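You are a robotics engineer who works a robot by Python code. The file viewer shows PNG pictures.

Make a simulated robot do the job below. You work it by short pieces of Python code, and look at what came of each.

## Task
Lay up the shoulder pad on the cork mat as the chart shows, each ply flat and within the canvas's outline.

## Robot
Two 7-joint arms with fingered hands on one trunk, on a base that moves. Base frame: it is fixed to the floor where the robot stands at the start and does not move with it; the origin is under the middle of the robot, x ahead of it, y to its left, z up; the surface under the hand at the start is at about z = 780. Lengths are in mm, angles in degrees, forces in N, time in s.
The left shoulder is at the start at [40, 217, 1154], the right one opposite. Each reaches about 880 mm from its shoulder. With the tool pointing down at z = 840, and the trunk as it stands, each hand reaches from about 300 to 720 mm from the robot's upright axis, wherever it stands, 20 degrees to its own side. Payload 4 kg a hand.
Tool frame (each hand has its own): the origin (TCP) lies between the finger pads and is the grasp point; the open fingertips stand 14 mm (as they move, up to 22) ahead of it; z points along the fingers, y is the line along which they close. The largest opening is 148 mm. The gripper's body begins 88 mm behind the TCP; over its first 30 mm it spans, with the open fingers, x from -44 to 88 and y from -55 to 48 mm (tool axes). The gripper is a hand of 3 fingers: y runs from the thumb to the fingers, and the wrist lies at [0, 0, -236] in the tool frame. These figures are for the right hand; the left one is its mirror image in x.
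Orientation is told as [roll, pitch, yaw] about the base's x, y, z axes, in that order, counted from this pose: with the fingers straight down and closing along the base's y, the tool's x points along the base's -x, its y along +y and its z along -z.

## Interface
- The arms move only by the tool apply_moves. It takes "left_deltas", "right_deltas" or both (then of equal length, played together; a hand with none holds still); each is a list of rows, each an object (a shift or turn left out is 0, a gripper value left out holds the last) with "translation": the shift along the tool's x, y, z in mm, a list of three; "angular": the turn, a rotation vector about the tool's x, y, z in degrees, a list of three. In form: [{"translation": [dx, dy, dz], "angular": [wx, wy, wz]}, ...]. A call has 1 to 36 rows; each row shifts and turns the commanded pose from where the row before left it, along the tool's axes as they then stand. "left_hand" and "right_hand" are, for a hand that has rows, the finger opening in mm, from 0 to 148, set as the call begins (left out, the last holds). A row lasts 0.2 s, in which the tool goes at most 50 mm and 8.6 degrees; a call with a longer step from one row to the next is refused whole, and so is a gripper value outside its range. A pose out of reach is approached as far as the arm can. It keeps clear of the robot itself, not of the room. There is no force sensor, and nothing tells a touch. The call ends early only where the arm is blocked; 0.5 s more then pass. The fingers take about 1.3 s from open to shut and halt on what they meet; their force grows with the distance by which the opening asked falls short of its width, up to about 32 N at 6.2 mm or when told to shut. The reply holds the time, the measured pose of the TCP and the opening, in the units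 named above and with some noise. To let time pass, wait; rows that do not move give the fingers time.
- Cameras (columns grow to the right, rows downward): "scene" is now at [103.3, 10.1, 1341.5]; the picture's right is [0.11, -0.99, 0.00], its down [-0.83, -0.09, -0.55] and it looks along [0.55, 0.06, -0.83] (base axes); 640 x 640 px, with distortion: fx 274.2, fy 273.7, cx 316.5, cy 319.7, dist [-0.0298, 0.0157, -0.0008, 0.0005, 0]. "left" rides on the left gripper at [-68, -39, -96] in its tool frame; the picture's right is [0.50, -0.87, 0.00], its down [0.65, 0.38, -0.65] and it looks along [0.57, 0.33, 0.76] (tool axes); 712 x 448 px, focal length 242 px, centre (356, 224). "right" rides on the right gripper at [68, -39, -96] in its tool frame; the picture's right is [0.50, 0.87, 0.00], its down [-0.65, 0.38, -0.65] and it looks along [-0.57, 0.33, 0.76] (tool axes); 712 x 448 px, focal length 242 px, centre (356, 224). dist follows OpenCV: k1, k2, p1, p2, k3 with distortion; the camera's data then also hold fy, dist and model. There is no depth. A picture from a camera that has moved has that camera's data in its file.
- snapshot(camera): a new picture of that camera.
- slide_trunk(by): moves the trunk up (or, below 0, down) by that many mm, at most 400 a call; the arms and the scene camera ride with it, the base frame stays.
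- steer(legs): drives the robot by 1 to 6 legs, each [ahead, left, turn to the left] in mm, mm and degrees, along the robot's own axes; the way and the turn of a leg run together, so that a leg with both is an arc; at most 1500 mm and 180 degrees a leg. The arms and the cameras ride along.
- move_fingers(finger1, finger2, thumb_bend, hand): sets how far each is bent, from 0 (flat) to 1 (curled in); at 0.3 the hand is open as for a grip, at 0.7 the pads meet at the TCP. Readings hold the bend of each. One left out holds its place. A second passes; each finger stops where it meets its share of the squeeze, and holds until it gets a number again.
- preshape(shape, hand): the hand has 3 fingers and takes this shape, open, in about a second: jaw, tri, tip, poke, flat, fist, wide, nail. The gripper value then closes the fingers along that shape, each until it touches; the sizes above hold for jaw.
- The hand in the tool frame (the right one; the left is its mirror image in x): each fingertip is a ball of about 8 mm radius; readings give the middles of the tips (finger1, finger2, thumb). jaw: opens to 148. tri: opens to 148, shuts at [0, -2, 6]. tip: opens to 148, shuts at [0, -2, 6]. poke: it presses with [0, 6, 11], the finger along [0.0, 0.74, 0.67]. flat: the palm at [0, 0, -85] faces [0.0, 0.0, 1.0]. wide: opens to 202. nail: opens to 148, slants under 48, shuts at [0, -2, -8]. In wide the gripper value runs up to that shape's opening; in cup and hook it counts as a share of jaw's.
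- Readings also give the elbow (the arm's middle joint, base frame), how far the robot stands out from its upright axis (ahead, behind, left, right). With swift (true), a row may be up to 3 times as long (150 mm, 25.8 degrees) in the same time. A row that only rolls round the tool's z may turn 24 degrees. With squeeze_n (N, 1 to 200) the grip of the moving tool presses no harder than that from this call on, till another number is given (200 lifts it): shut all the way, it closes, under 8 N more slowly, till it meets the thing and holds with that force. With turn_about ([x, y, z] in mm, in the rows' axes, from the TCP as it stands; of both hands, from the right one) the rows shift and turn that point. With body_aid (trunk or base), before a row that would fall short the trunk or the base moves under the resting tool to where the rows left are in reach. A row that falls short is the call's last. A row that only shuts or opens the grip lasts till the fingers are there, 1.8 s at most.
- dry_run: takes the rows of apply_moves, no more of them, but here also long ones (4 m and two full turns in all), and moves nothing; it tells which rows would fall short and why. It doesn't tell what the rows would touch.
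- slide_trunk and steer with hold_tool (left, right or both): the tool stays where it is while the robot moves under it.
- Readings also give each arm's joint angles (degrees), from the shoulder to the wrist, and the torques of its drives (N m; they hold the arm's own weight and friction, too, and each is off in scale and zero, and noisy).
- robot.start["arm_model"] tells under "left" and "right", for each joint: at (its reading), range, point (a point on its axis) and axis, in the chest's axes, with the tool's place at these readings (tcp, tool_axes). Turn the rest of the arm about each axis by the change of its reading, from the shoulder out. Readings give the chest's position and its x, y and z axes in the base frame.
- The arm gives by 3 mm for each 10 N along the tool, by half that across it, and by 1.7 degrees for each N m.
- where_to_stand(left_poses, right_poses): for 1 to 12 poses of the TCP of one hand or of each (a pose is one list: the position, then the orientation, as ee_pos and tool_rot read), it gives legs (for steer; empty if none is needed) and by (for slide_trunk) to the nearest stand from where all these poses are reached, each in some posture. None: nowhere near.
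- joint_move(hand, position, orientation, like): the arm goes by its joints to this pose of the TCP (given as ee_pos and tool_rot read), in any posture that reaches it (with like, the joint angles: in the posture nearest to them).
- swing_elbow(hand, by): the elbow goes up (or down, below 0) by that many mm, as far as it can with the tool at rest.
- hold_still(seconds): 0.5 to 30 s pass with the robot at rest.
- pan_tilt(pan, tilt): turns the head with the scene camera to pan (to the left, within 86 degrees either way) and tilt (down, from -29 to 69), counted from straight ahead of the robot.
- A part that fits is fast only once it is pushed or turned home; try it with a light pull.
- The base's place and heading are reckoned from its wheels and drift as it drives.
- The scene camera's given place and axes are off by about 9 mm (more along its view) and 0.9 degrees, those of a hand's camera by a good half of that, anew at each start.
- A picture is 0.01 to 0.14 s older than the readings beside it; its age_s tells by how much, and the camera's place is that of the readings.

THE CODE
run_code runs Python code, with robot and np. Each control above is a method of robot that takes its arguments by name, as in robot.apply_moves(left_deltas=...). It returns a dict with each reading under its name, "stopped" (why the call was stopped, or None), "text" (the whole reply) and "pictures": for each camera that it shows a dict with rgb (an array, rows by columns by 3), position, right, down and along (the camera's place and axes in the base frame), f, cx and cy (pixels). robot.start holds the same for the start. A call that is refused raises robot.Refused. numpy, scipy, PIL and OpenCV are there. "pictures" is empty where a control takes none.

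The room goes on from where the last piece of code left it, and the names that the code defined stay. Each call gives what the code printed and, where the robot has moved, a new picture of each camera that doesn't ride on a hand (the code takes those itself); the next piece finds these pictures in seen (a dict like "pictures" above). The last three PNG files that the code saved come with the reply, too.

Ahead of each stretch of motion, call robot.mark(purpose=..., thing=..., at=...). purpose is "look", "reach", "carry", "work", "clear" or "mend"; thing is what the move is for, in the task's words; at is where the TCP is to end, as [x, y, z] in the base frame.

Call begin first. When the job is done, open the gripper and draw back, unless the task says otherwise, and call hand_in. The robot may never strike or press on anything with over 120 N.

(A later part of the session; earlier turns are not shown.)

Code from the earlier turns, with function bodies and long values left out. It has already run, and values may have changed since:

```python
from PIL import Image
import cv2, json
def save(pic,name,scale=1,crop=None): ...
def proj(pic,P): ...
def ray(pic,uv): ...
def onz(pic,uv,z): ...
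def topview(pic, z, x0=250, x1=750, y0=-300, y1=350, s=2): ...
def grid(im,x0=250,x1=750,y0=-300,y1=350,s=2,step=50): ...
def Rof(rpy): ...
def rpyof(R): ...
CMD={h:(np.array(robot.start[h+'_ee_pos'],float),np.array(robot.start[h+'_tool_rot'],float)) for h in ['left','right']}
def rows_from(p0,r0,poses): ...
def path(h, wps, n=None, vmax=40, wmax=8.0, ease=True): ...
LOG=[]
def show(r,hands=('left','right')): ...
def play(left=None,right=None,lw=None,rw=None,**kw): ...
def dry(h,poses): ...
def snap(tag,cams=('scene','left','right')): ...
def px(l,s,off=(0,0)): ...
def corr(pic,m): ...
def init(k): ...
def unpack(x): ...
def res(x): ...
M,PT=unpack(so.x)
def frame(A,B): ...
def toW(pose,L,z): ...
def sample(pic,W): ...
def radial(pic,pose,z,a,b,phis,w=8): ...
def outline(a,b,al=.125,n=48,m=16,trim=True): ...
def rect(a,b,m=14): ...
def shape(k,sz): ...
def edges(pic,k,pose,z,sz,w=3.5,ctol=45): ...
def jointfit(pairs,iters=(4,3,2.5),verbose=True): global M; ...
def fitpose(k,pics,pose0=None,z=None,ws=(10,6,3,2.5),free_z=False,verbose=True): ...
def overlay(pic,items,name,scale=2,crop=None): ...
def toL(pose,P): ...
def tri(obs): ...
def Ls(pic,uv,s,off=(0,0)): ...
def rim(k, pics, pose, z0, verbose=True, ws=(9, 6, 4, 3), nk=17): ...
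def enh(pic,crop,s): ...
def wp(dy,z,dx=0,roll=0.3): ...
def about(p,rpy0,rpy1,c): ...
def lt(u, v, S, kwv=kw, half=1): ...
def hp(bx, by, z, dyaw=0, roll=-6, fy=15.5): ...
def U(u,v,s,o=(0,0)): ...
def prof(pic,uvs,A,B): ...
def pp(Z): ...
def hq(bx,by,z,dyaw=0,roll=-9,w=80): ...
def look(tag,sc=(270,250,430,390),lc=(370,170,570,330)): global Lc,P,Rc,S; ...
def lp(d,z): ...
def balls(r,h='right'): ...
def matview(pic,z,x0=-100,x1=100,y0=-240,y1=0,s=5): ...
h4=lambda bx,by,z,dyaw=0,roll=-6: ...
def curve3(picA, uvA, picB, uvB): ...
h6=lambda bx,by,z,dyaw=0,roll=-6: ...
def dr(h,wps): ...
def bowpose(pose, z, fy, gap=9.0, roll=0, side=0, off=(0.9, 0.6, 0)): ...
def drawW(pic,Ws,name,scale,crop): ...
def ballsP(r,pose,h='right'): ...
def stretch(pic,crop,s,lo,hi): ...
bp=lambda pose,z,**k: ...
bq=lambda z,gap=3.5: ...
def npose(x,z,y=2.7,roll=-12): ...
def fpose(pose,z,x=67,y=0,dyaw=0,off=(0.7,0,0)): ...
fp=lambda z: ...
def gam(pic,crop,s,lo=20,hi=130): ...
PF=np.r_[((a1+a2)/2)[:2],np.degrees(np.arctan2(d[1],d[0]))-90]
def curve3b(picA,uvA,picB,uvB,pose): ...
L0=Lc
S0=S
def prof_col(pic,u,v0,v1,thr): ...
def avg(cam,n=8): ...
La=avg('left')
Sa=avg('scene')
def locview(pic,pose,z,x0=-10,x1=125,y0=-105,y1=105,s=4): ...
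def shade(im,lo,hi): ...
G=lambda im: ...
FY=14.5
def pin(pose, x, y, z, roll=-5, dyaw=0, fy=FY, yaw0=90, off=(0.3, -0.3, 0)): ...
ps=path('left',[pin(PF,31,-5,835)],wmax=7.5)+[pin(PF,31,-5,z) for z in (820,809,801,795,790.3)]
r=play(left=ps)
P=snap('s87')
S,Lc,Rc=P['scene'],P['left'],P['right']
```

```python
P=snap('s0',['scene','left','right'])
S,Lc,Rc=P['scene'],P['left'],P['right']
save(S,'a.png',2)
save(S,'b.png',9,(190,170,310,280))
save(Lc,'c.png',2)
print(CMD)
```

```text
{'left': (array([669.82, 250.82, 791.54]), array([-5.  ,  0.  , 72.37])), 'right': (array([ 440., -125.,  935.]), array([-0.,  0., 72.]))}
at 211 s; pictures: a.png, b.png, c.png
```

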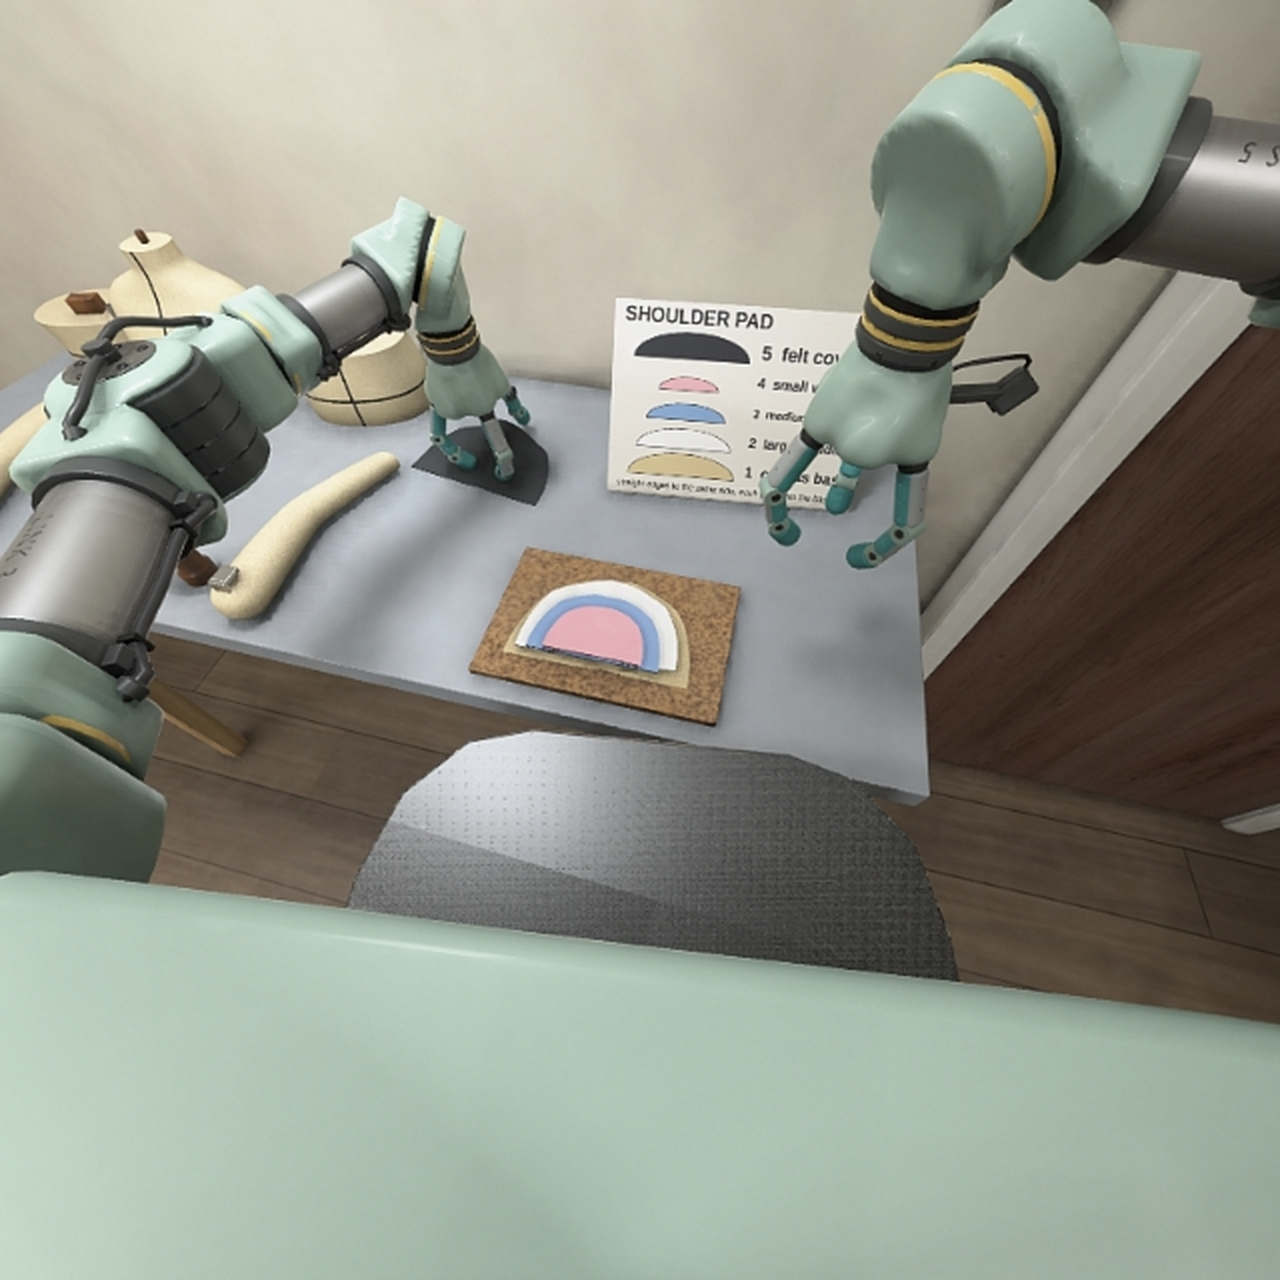

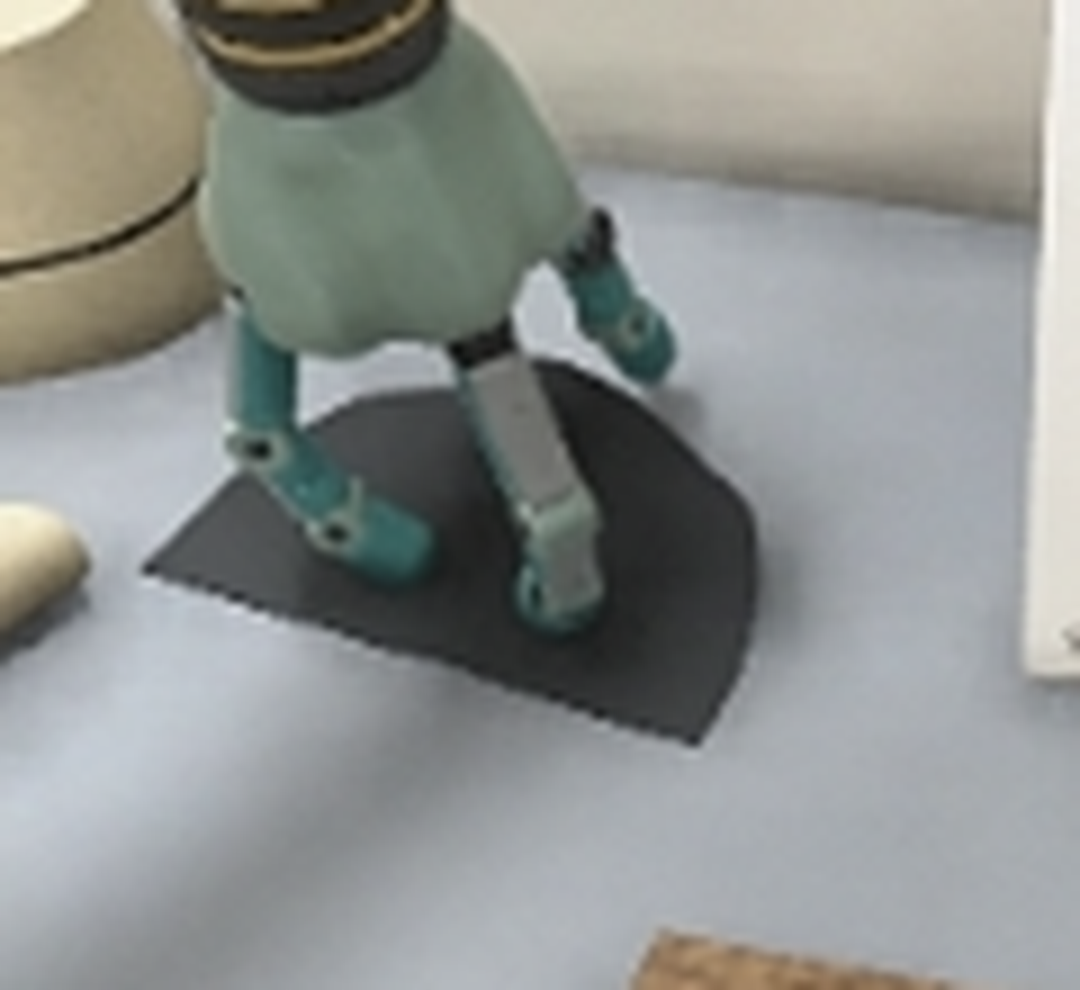

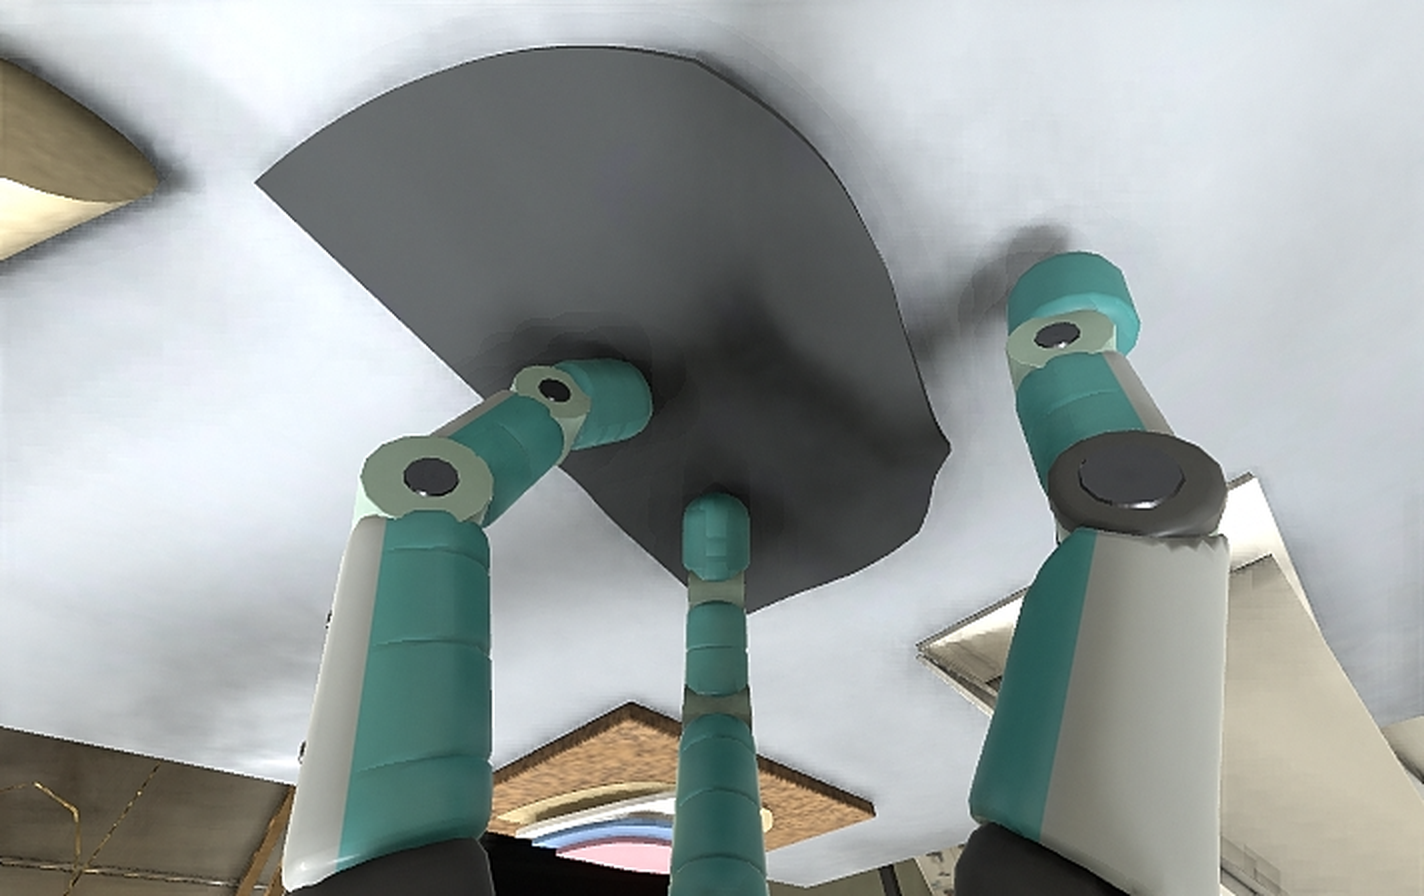

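```python
print(M.keys() if isinstance(M,dict) else M)
r=LOG[-1]; show(r); ballsP(r,PF,'left')
from PIL import Image
Image.fromarray(gam(Rc,(0,0,712,448),2,0,255)).save('a.png')
```

```text
dict_keys(['left', 'right', 'scene'])
t 210.6 stopped None base [-1.5, -2.1, -0.2] chest [5.0, 0.4, 1062.4]
left [668.7, 250.0, 797.4] [-5.3, 0.2, 72.2] cmd [669.8 250.8 791.5] [-5.   0.  72.4] w 84.4 bend [0.59, 0.59, 0.32] tips [[-25.2, 13.7, 6.4], [23.6, 13.5, 6.1], [-0.2, -82.2, 6.1]]
   q [84.5, 26.1, -82.3, 52.1, -130.1, 103.4, -24.6] tq [19.28, 0.57, 4.38, 1.62, 0.01, -0.08, 0.0] elbow [380.9, 352.2, 1034.7]
right [438.0, -124.4, 936.9] [-0.1, 0.0, 71.8] cmd [ 440. -125.  935.] [-0.  0. 72.] w 48.0 bend [0.57, 0.57, 0.57] tips [[27.8, 16.4, 5.7], [-26.6, 15.6, 6.1], [0.0, -31.6, 6.0]]
   q [104.0, 33.1, -87.4, 111.5, -114.7, 116.8, 58.4] tq [17.1, -1.05, 8.48, -0.43, -0.01, -0.24, 0.11] elbow [350.7, -388.9, 1141.3]
balls [[31.5, 18.9, 789.7], [31.5, -29.9, 790.2], [126.9, -6.4, 798.9]]
at 211 s; pictures: a.png
```

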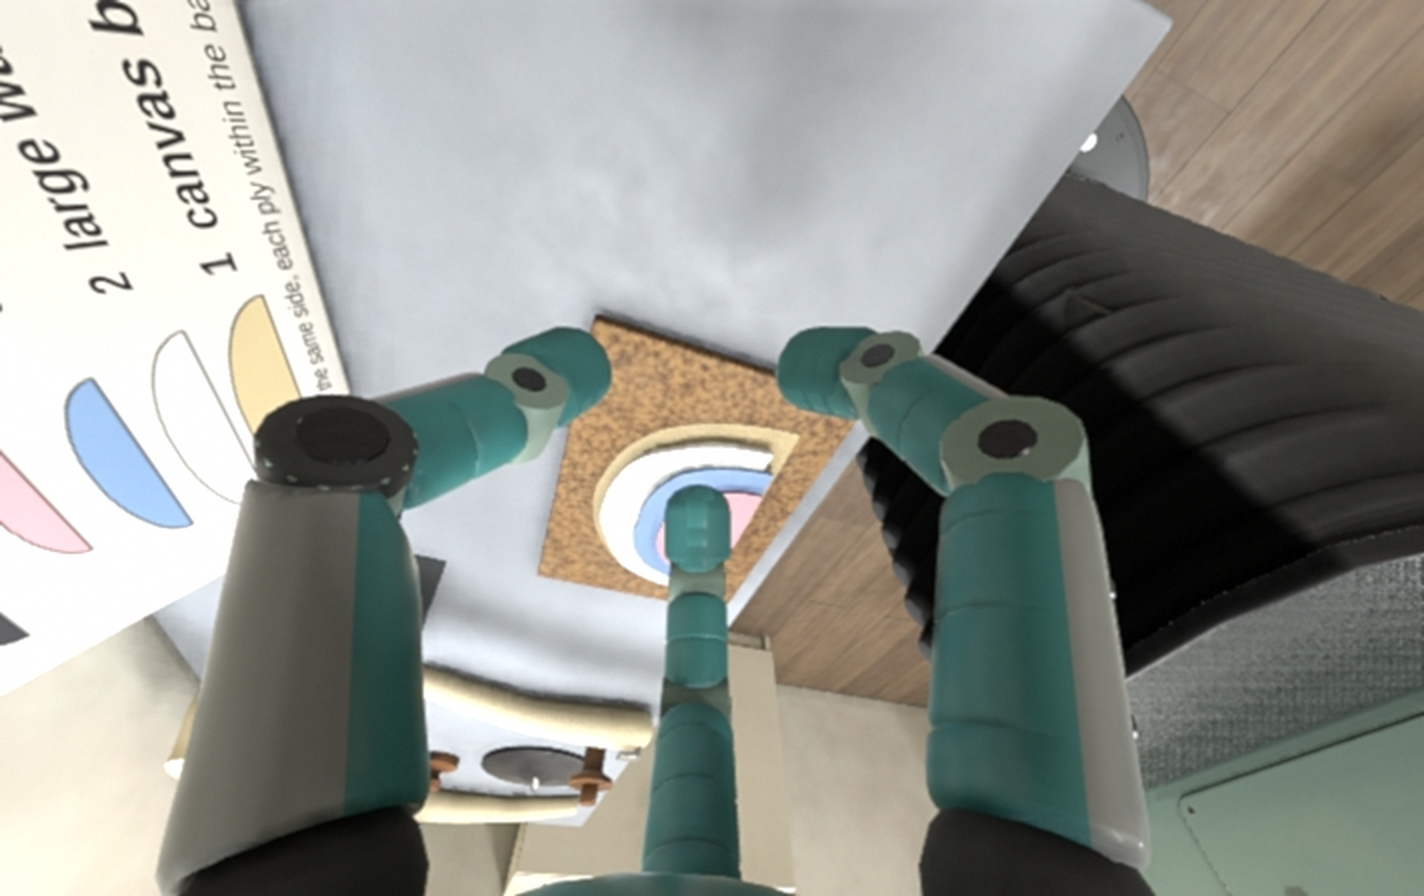

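```python
pk=tri([(S,U(555,358,9,(190,170))),(Lc,U(948,445,2))]); print(toL(PF,pk),pk)
for (a,b) in [((755,530),(920,530)),((350,398),(697,58)),((143,570),(256,182)),((700,745),(748,613))]:
    p=tri([(S,U(*a,9,(190,170))),(Lc,U(*b,2))]); print(toL(PF,p),p)
```

```text
[91.19 -5.12] [713.59 236.99 823.85]
[ 81.61 -71.64] [684.31 176.5  790.47]
[82.21 68.19] [727.23 309.58 794.01]
[ 0.3  93.81] [656.92 358.81 781.1 ]
[  5.97 -94.85] [605.19 177.28 778.82]
at 211 s; pictures: none, as the robot has not moved
```

```python
robot.mark(purpose='mend',thing='felt cover',at=[669.8,250.8,791.5])
r=robot.move_fingers(hand='left',thumb_bend=0.60); LOG.append(r); show(r,('left',)); ballsP(r,PF,'left')
P=snap('A1',['scene','left']); S,Lc=P['scene'],P['left']
save(S,'b.png',9,(190,170,310,280)); save(Lc,'c.png',2)
```

```text
t 211.7 stopped None base [-1.5, -2.1, -0.2] chest [4.9, 0.4, 1062.4]
left [669.0, 249.9, 797.3] [-5.2, 0.2, 72.2] cmd [669.8 250.8 791.5] [-5.   0.  72.4] w 34.4 bend [0.59, 0.59, 0.6] tips [[-24.5, 13.9, 5.5], [23.6, 13.5, 6.1], [0.2, -28.5, 6.7]]
   q [84.5, 25.9, -82.3, 51.7, -130.1, 103.5, -24.8] tq [19.52, -0.2, 4.29, 1.34, 0.0, -0.16, -0.05] elbow [380.9, 352.2, 1034.7]
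balls [[31.5, 18.2, 790.5], [31.8, -29.9, 790.1], [73.8, -6.6, 793.2]]
at 212 s; pictures: scene, b.png, c.png
```

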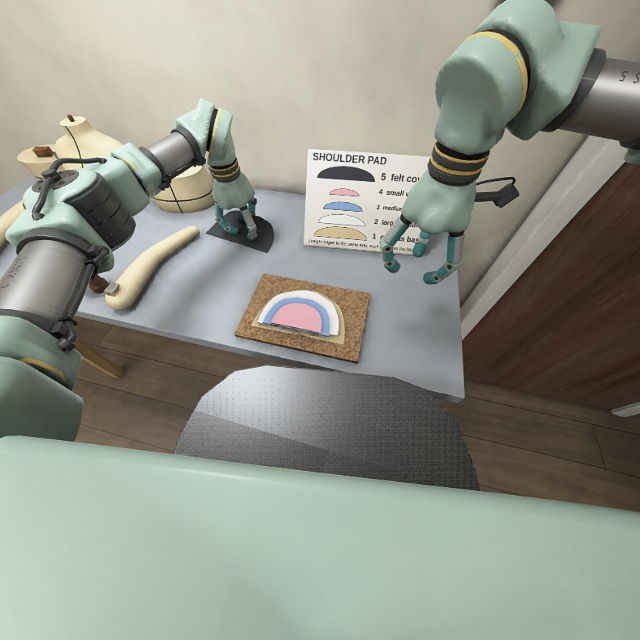

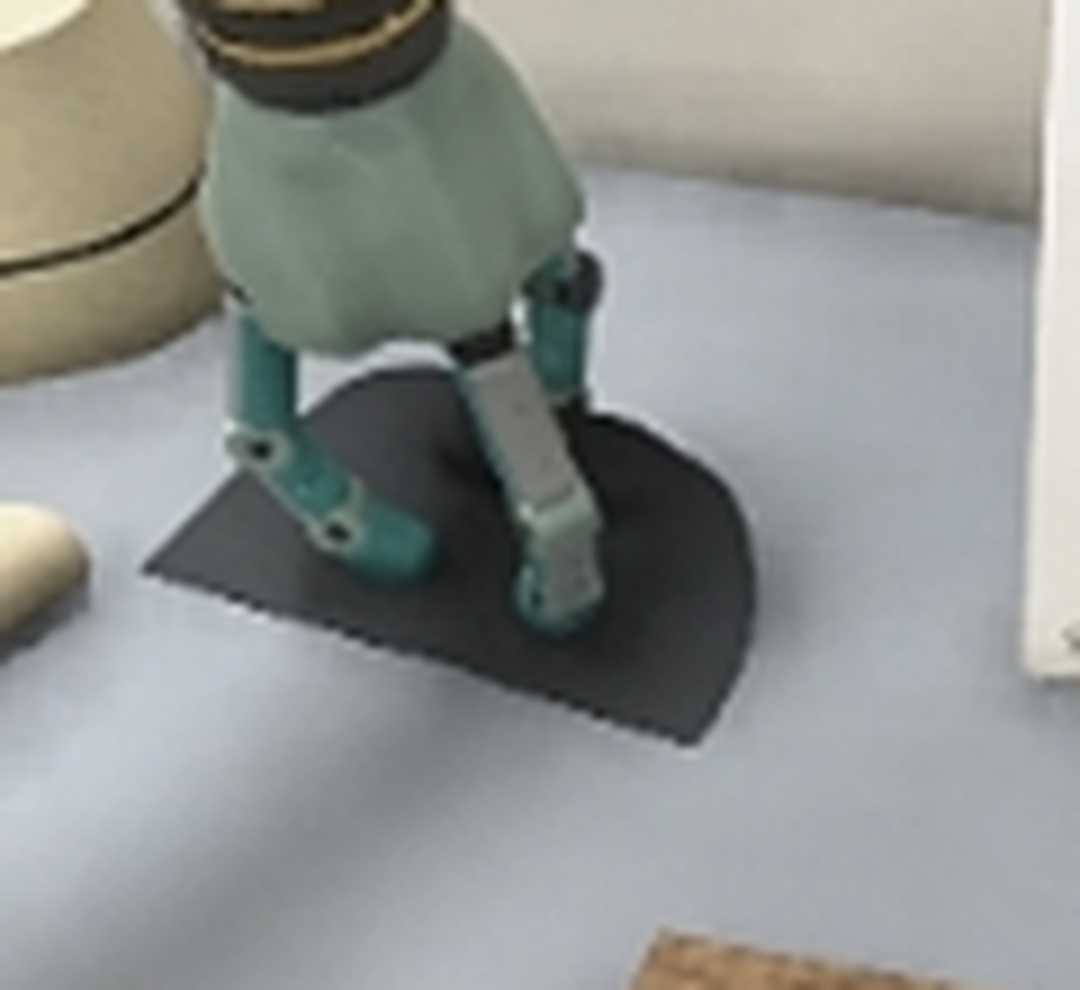

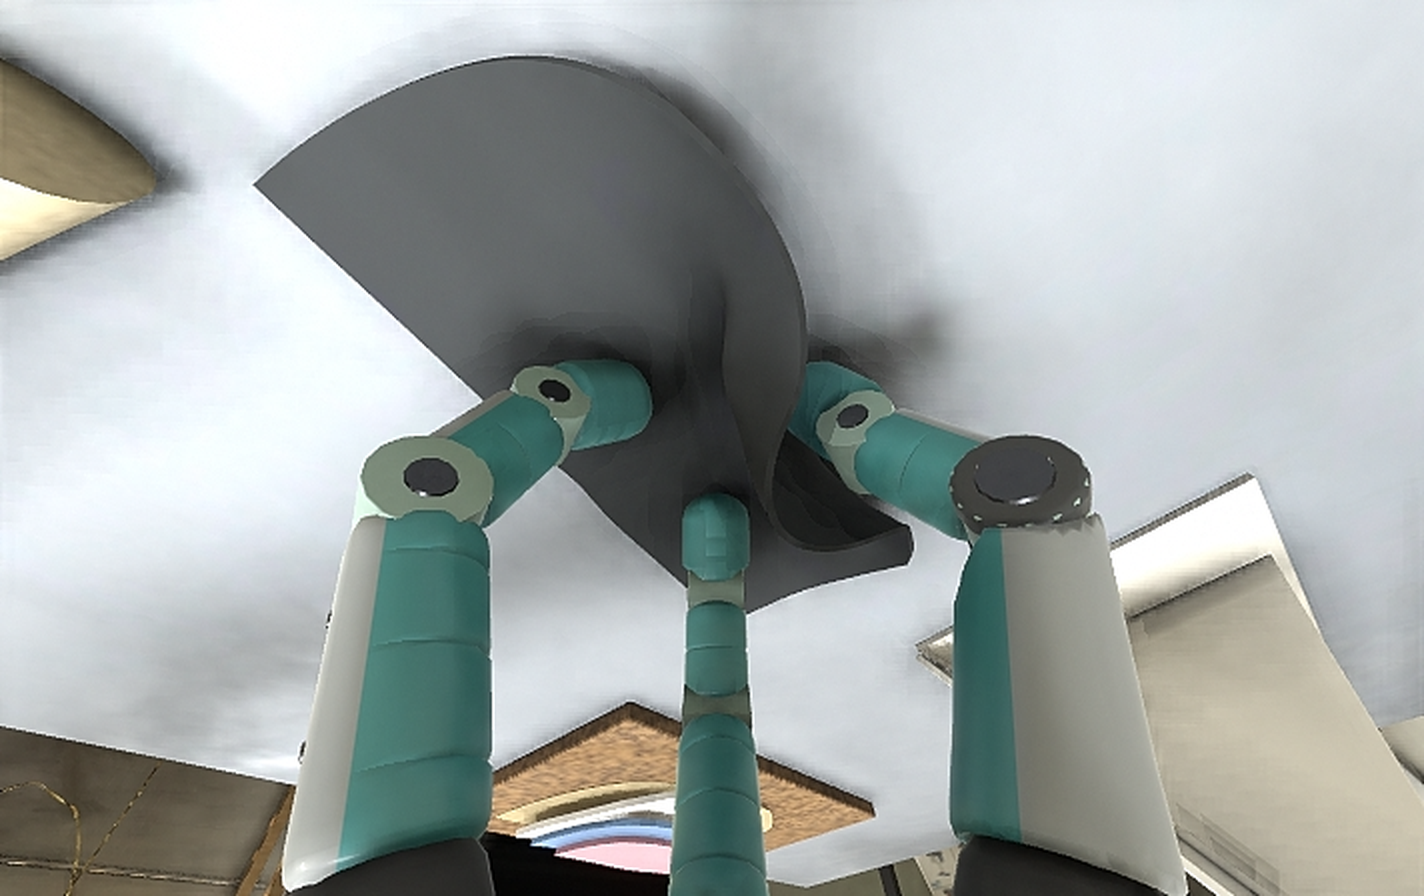

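```python
r=robot.move_fingers(hand='left',thumb_bend=0.70); LOG.append(r); show(r,('left',)); ballsP(r,PF,'left')
P=snap('A2',['scene','left']); S,Lc=P['scene'],P['left']
save(S,'b.png',9,(190,170,310,280)); save(Lc,'c.png',2)
Image.fromarray(gam(Lc,(230,60,500,330),4,10,130)).save('a.png')
```

```text
t 212.8 stopped None base [-1.5, -2.1, -0.2] chest [5.0, 0.4, 1062.4]
left [669.2, 249.7, 797.3] [-5.1, 0.3, 72.1] cmd [669.8 250.8 791.5] [-5.   0.  72.4] w 18.2 bend [0.59, 0.6, 0.69] tips [[-24.5, 13.9, 5.5], [23.6, 13.5, 6.1], [-0.2, -8.9, 4.6]]
   q [84.5, 25.9, -82.3, 51.8, -130.1, 103.4, -24.7] tq [19.32, 0.39, 4.25, 1.41, 0.03, -0.04, -0.02] elbow [381.9, 348.4, 1032.4]
balls [[31.8, 18.1, 790.5], [32.0, -30.0, 790.1], [54.3, -6.3, 793.5]]
at 213 s; pictures: scene, b.png, c.png, a.png
```

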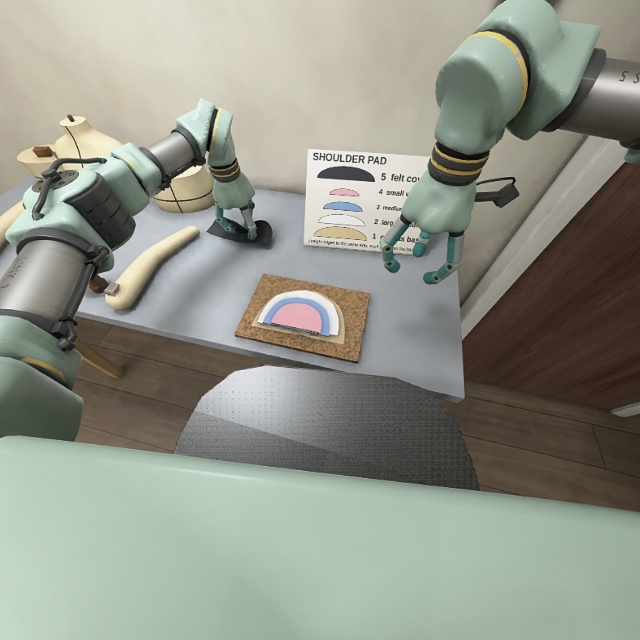

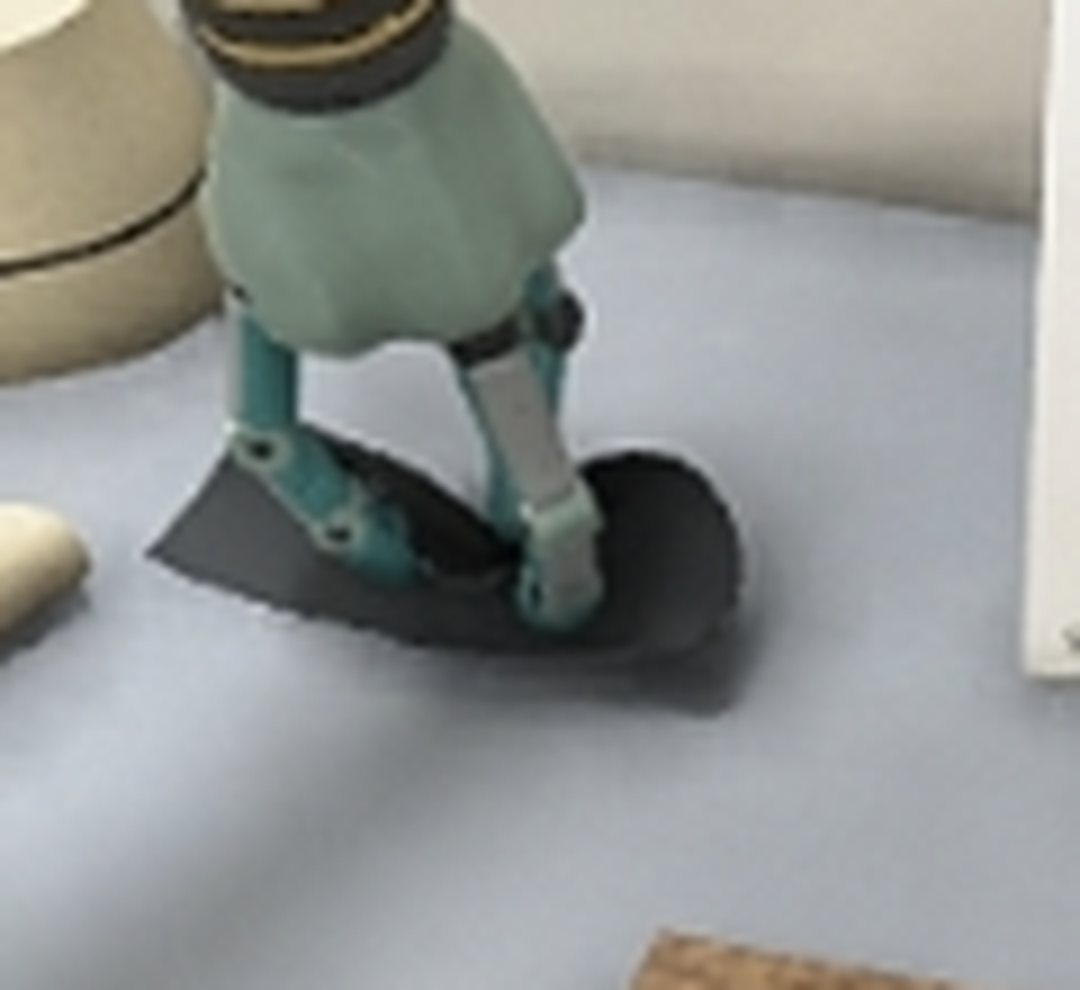

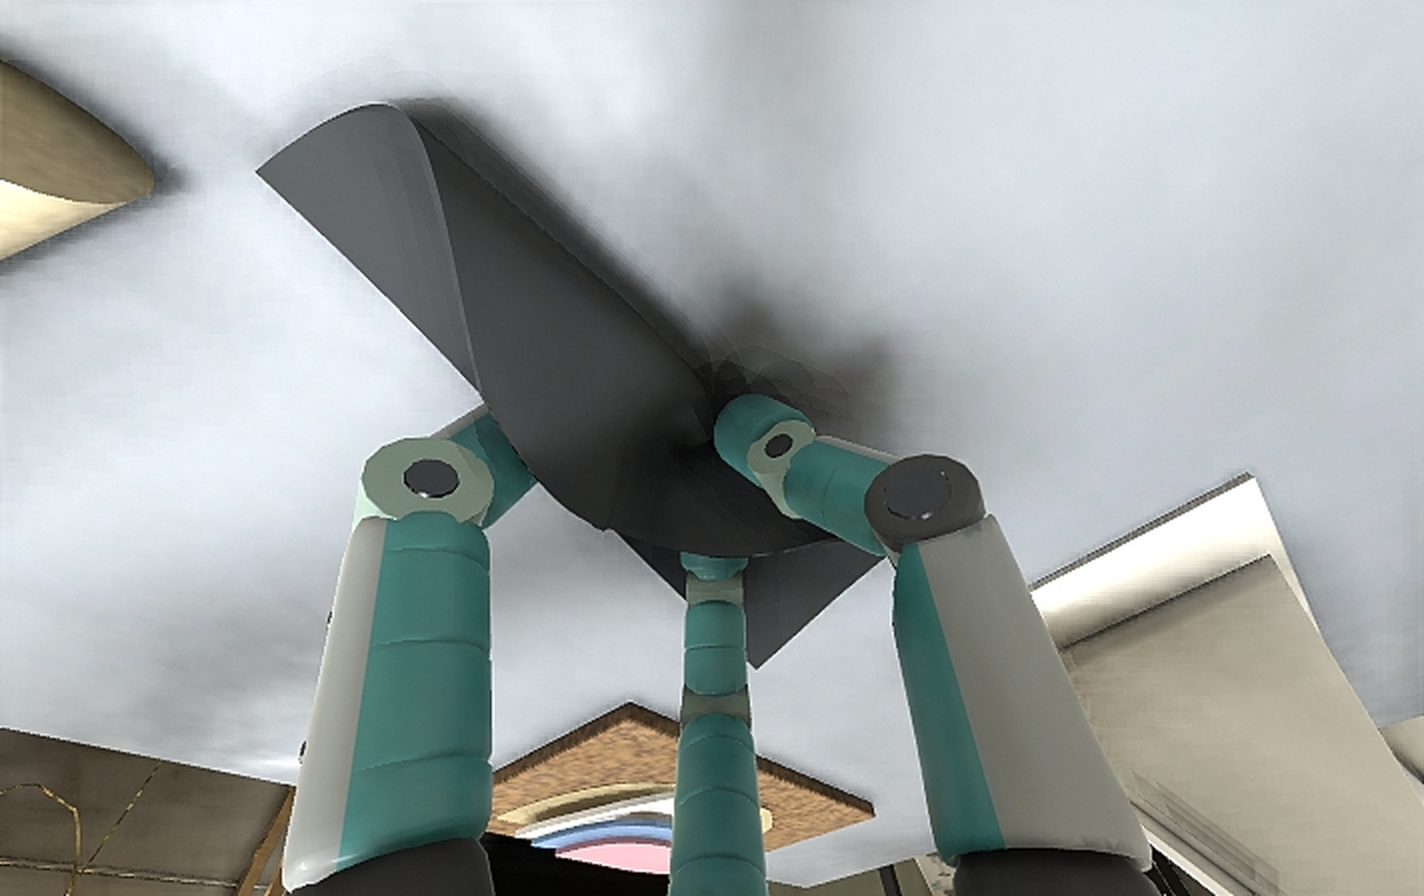

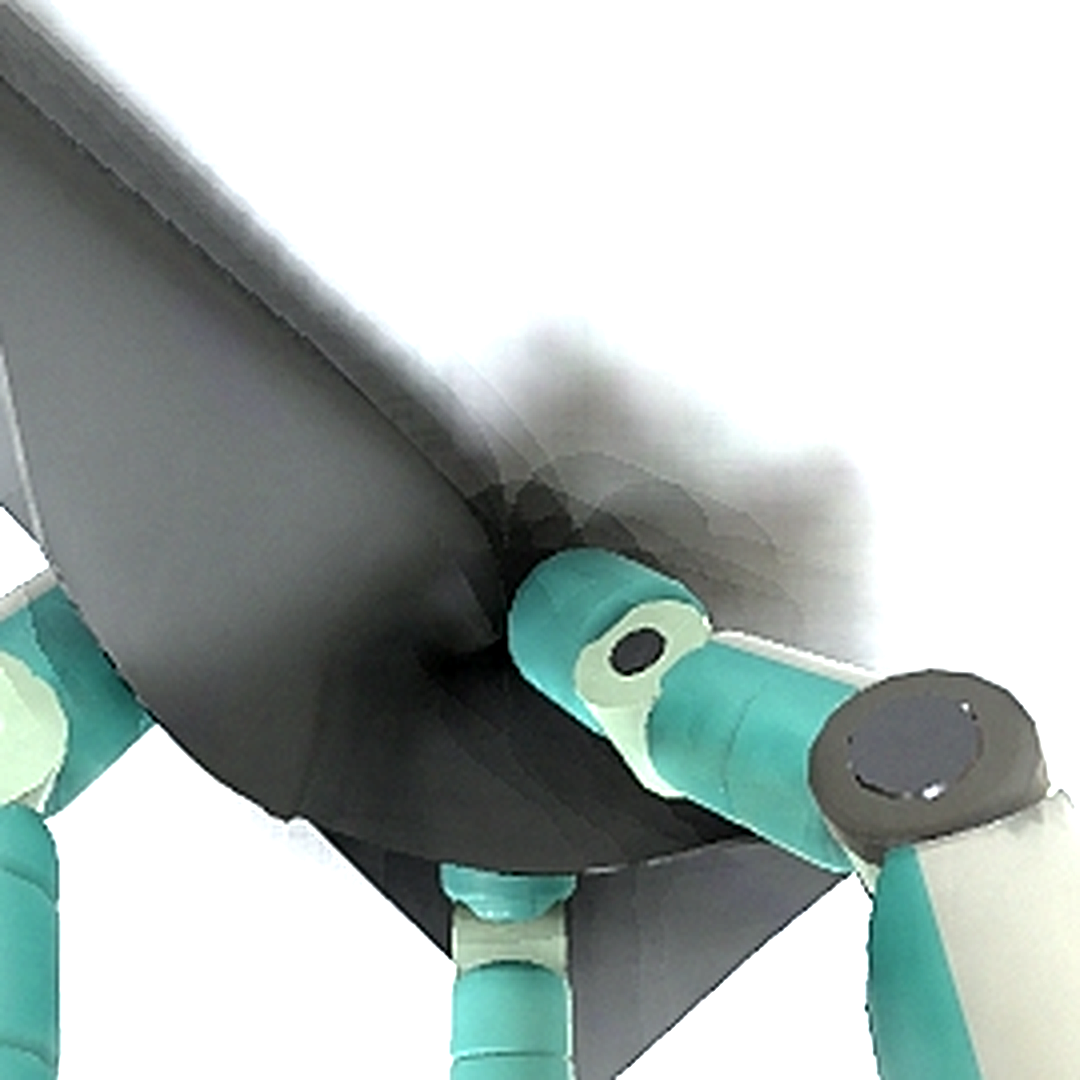

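```python
pk=tri([(S,U(480,585,9,(190,170))),(Lc,U(605,528,2))]); print('apex',toL(PF,pk),pk)
pk=tri([(S,U(640,650,9,(190,170))),(Lc,U(757,668,2))]); print('corner R',toL(PF,pk),pk)
r=robot.move_fingers(hand='left',thumb_bend=0.32); LOG.append(r); show(r,('left',)); ballsP(r,PF,'left')
P=snap('A3',['scene','left']); S,Lc=P['scene'],P['left']
save(S,'b.png',9,(190,170,310,280)); save(Lc,'c.png',2)
```

```text
apex [ 11.63 -13.9 ] [635.1  252.72 799.32]
corner R [  9.45 -82.14] [612.36 188.35 808.47]
t 214.1 stopped None base [-1.5, -2.1, -0.2] chest [5.0, 0.4, 1062.4]
left [669.1, 249.8, 797.2] [-5.1, 0.3, 72.1] cmd [669.8 250.8 791.5] [-5.   0.  72.4] w 82.3 bend [0.59, 0.6, 0.34] tips [[-24.5, 13.9, 5.5], [23.6, 13.5, 6.1], [0.1, -80.2, 6.0]]
   q [84.5, 25.9, -82.3, 51.8, -130.1, 103.4, -24.8] tq [19.67, 0.05, 4.3, 1.31, 0.0, -0.12, -0.05] elbow [378.6, 348.4, 1035.8]
balls [[31.7, 18.1, 790.4], [31.9, -30.0, 790.0], [125.3, -6.9, 798.4]]
at 214 s; pictures: scene, b.png, c.png
```

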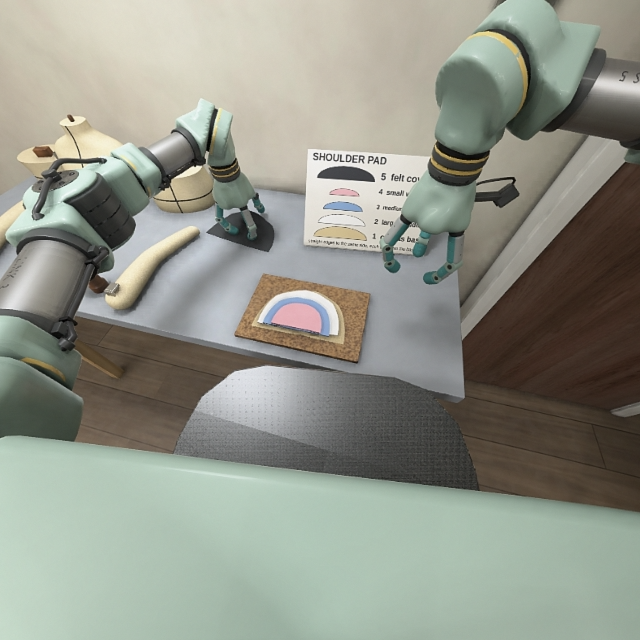

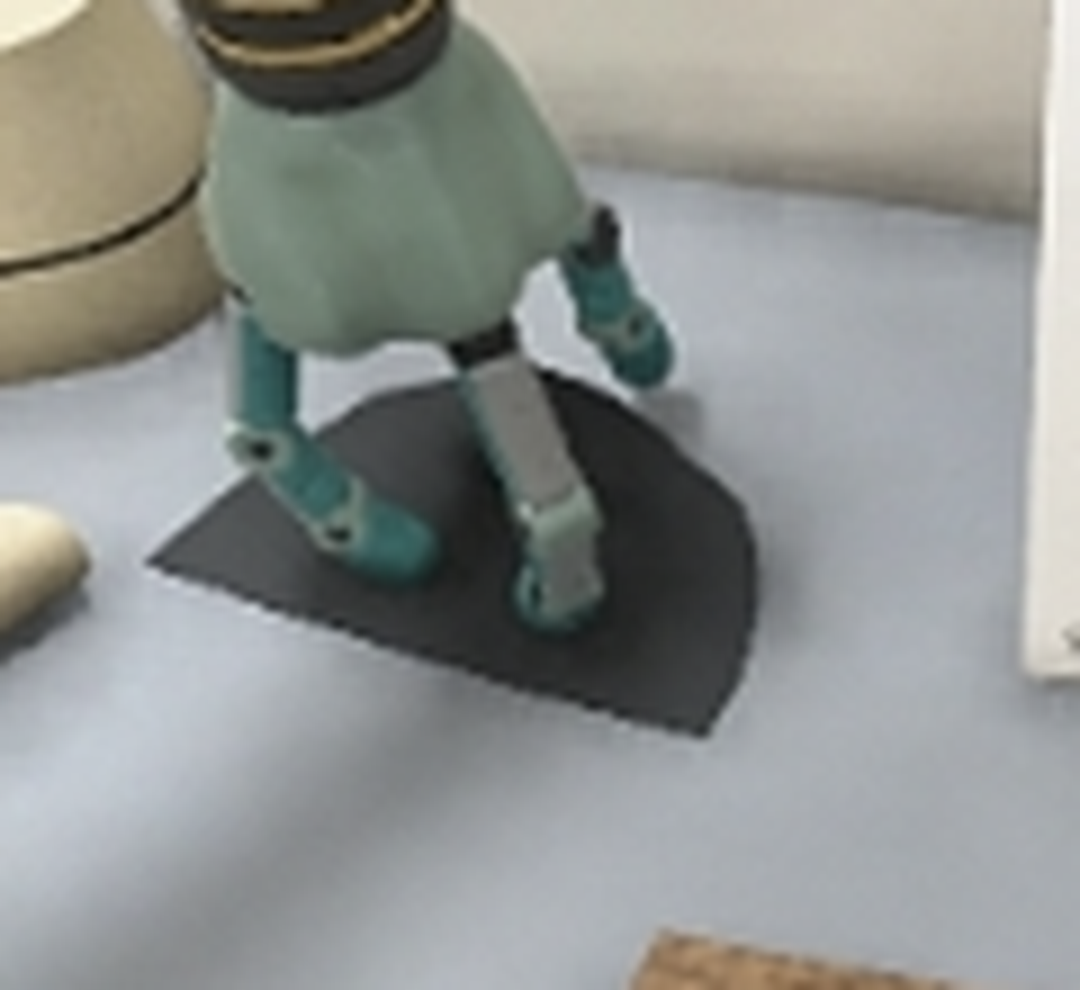

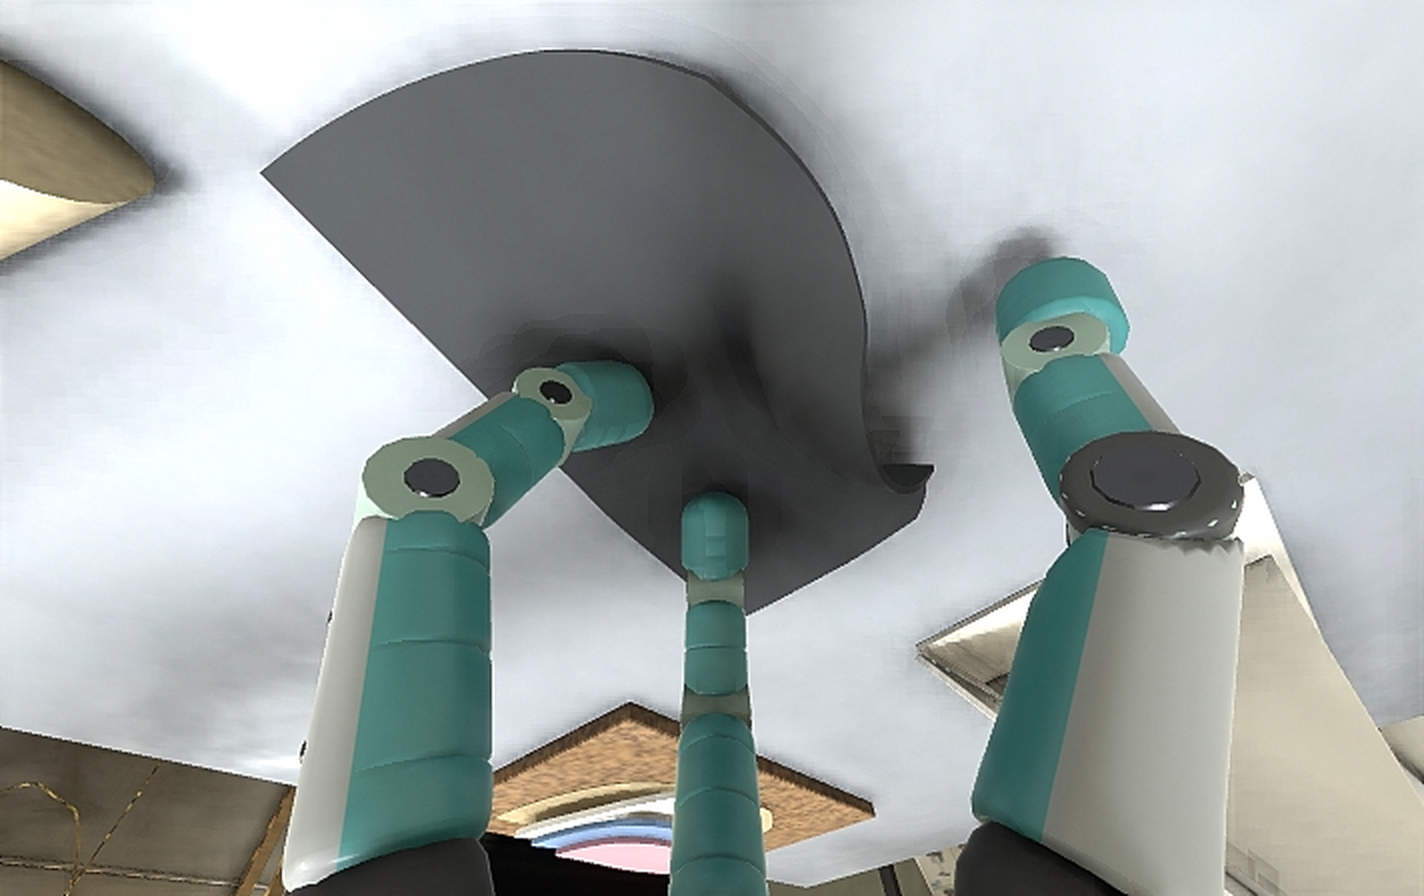

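```python
p,o=pin(PF,31,-5,790.3+22)
robot.mark(purpose='mend',thing='felt cover',at=[float(v) for v in p])
r=play(left=path('left',[(p,o)],n=3)); show(r,('left',)); ballsP(r,PF,'left')
P=snap('A4',['scene','left']); S,Lc=P['scene'],P['left']
save(S,'b.png',9,(190,170,310,280)); save(Lc,'c.png',2)
La=avg('left'); Image.fromarray(gam(La,(130,30,500,330),3,30,130)).save('a.png')
```

```text
t 216.0 stopped None base [-1.5, -2.1, -0.2] chest [5.6, 0.1, 1062.7]
left [668.7, 250.6, 816.7] [-5.1, 0.3, 72.1] cmd [669.8 250.8 813.5] [-5.   0.  72.4] w 83.8 bend [0.59, 0.59, 0.33] tips [[-24.5, 13.9, 5.5], [23.6, 13.5, 6.1], [-0.1, -81.2, 6.3]]
   q [86.6, 26.2, -83.0, 52.2, -129.7, 105.3, -25.5] tq [23.15, 0.49, 5.44, 1.81, -0.05, -0.04, 0.0] elbow [379.9, 350.2, 1046.3]
balls [[31.1, 18.8, 809.9], [31.3, -29.3, 809.5], [125.7, -6.0, 817.6]]
Traceback (most recent call last):
  File "code130", line 6, in <module>
    La=avg('left'); Image.fromarray(gam(La,(130,30,500,330),3,30,130)).save('a.png')
                                    ~~~^^^^^^^^^^^^^^^^^^^^^^^^^^^^^^
  File "code119", line 6, in gam
    a=enh(pic,crop,s).astype(float); return np.clip((a-lo)/(hi-lo)*255,0,255).astype(np.uint8)
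      ~~~^^^^^^^^^^^^
  File "code30", line 6, in enh
    im=Image.fromarray(pic['rgb']).crop(crop); return np.array(im.resize((im.width*s,im.height*s),Image.LANCZOS))
       ~~~~~~~~~~~~~~~^^^^^^^^^^^^
TypeError: Cannot handle this data type: (1, 1, 3), <f4
at 216 s; pictures: scene, b.png, c.png
```

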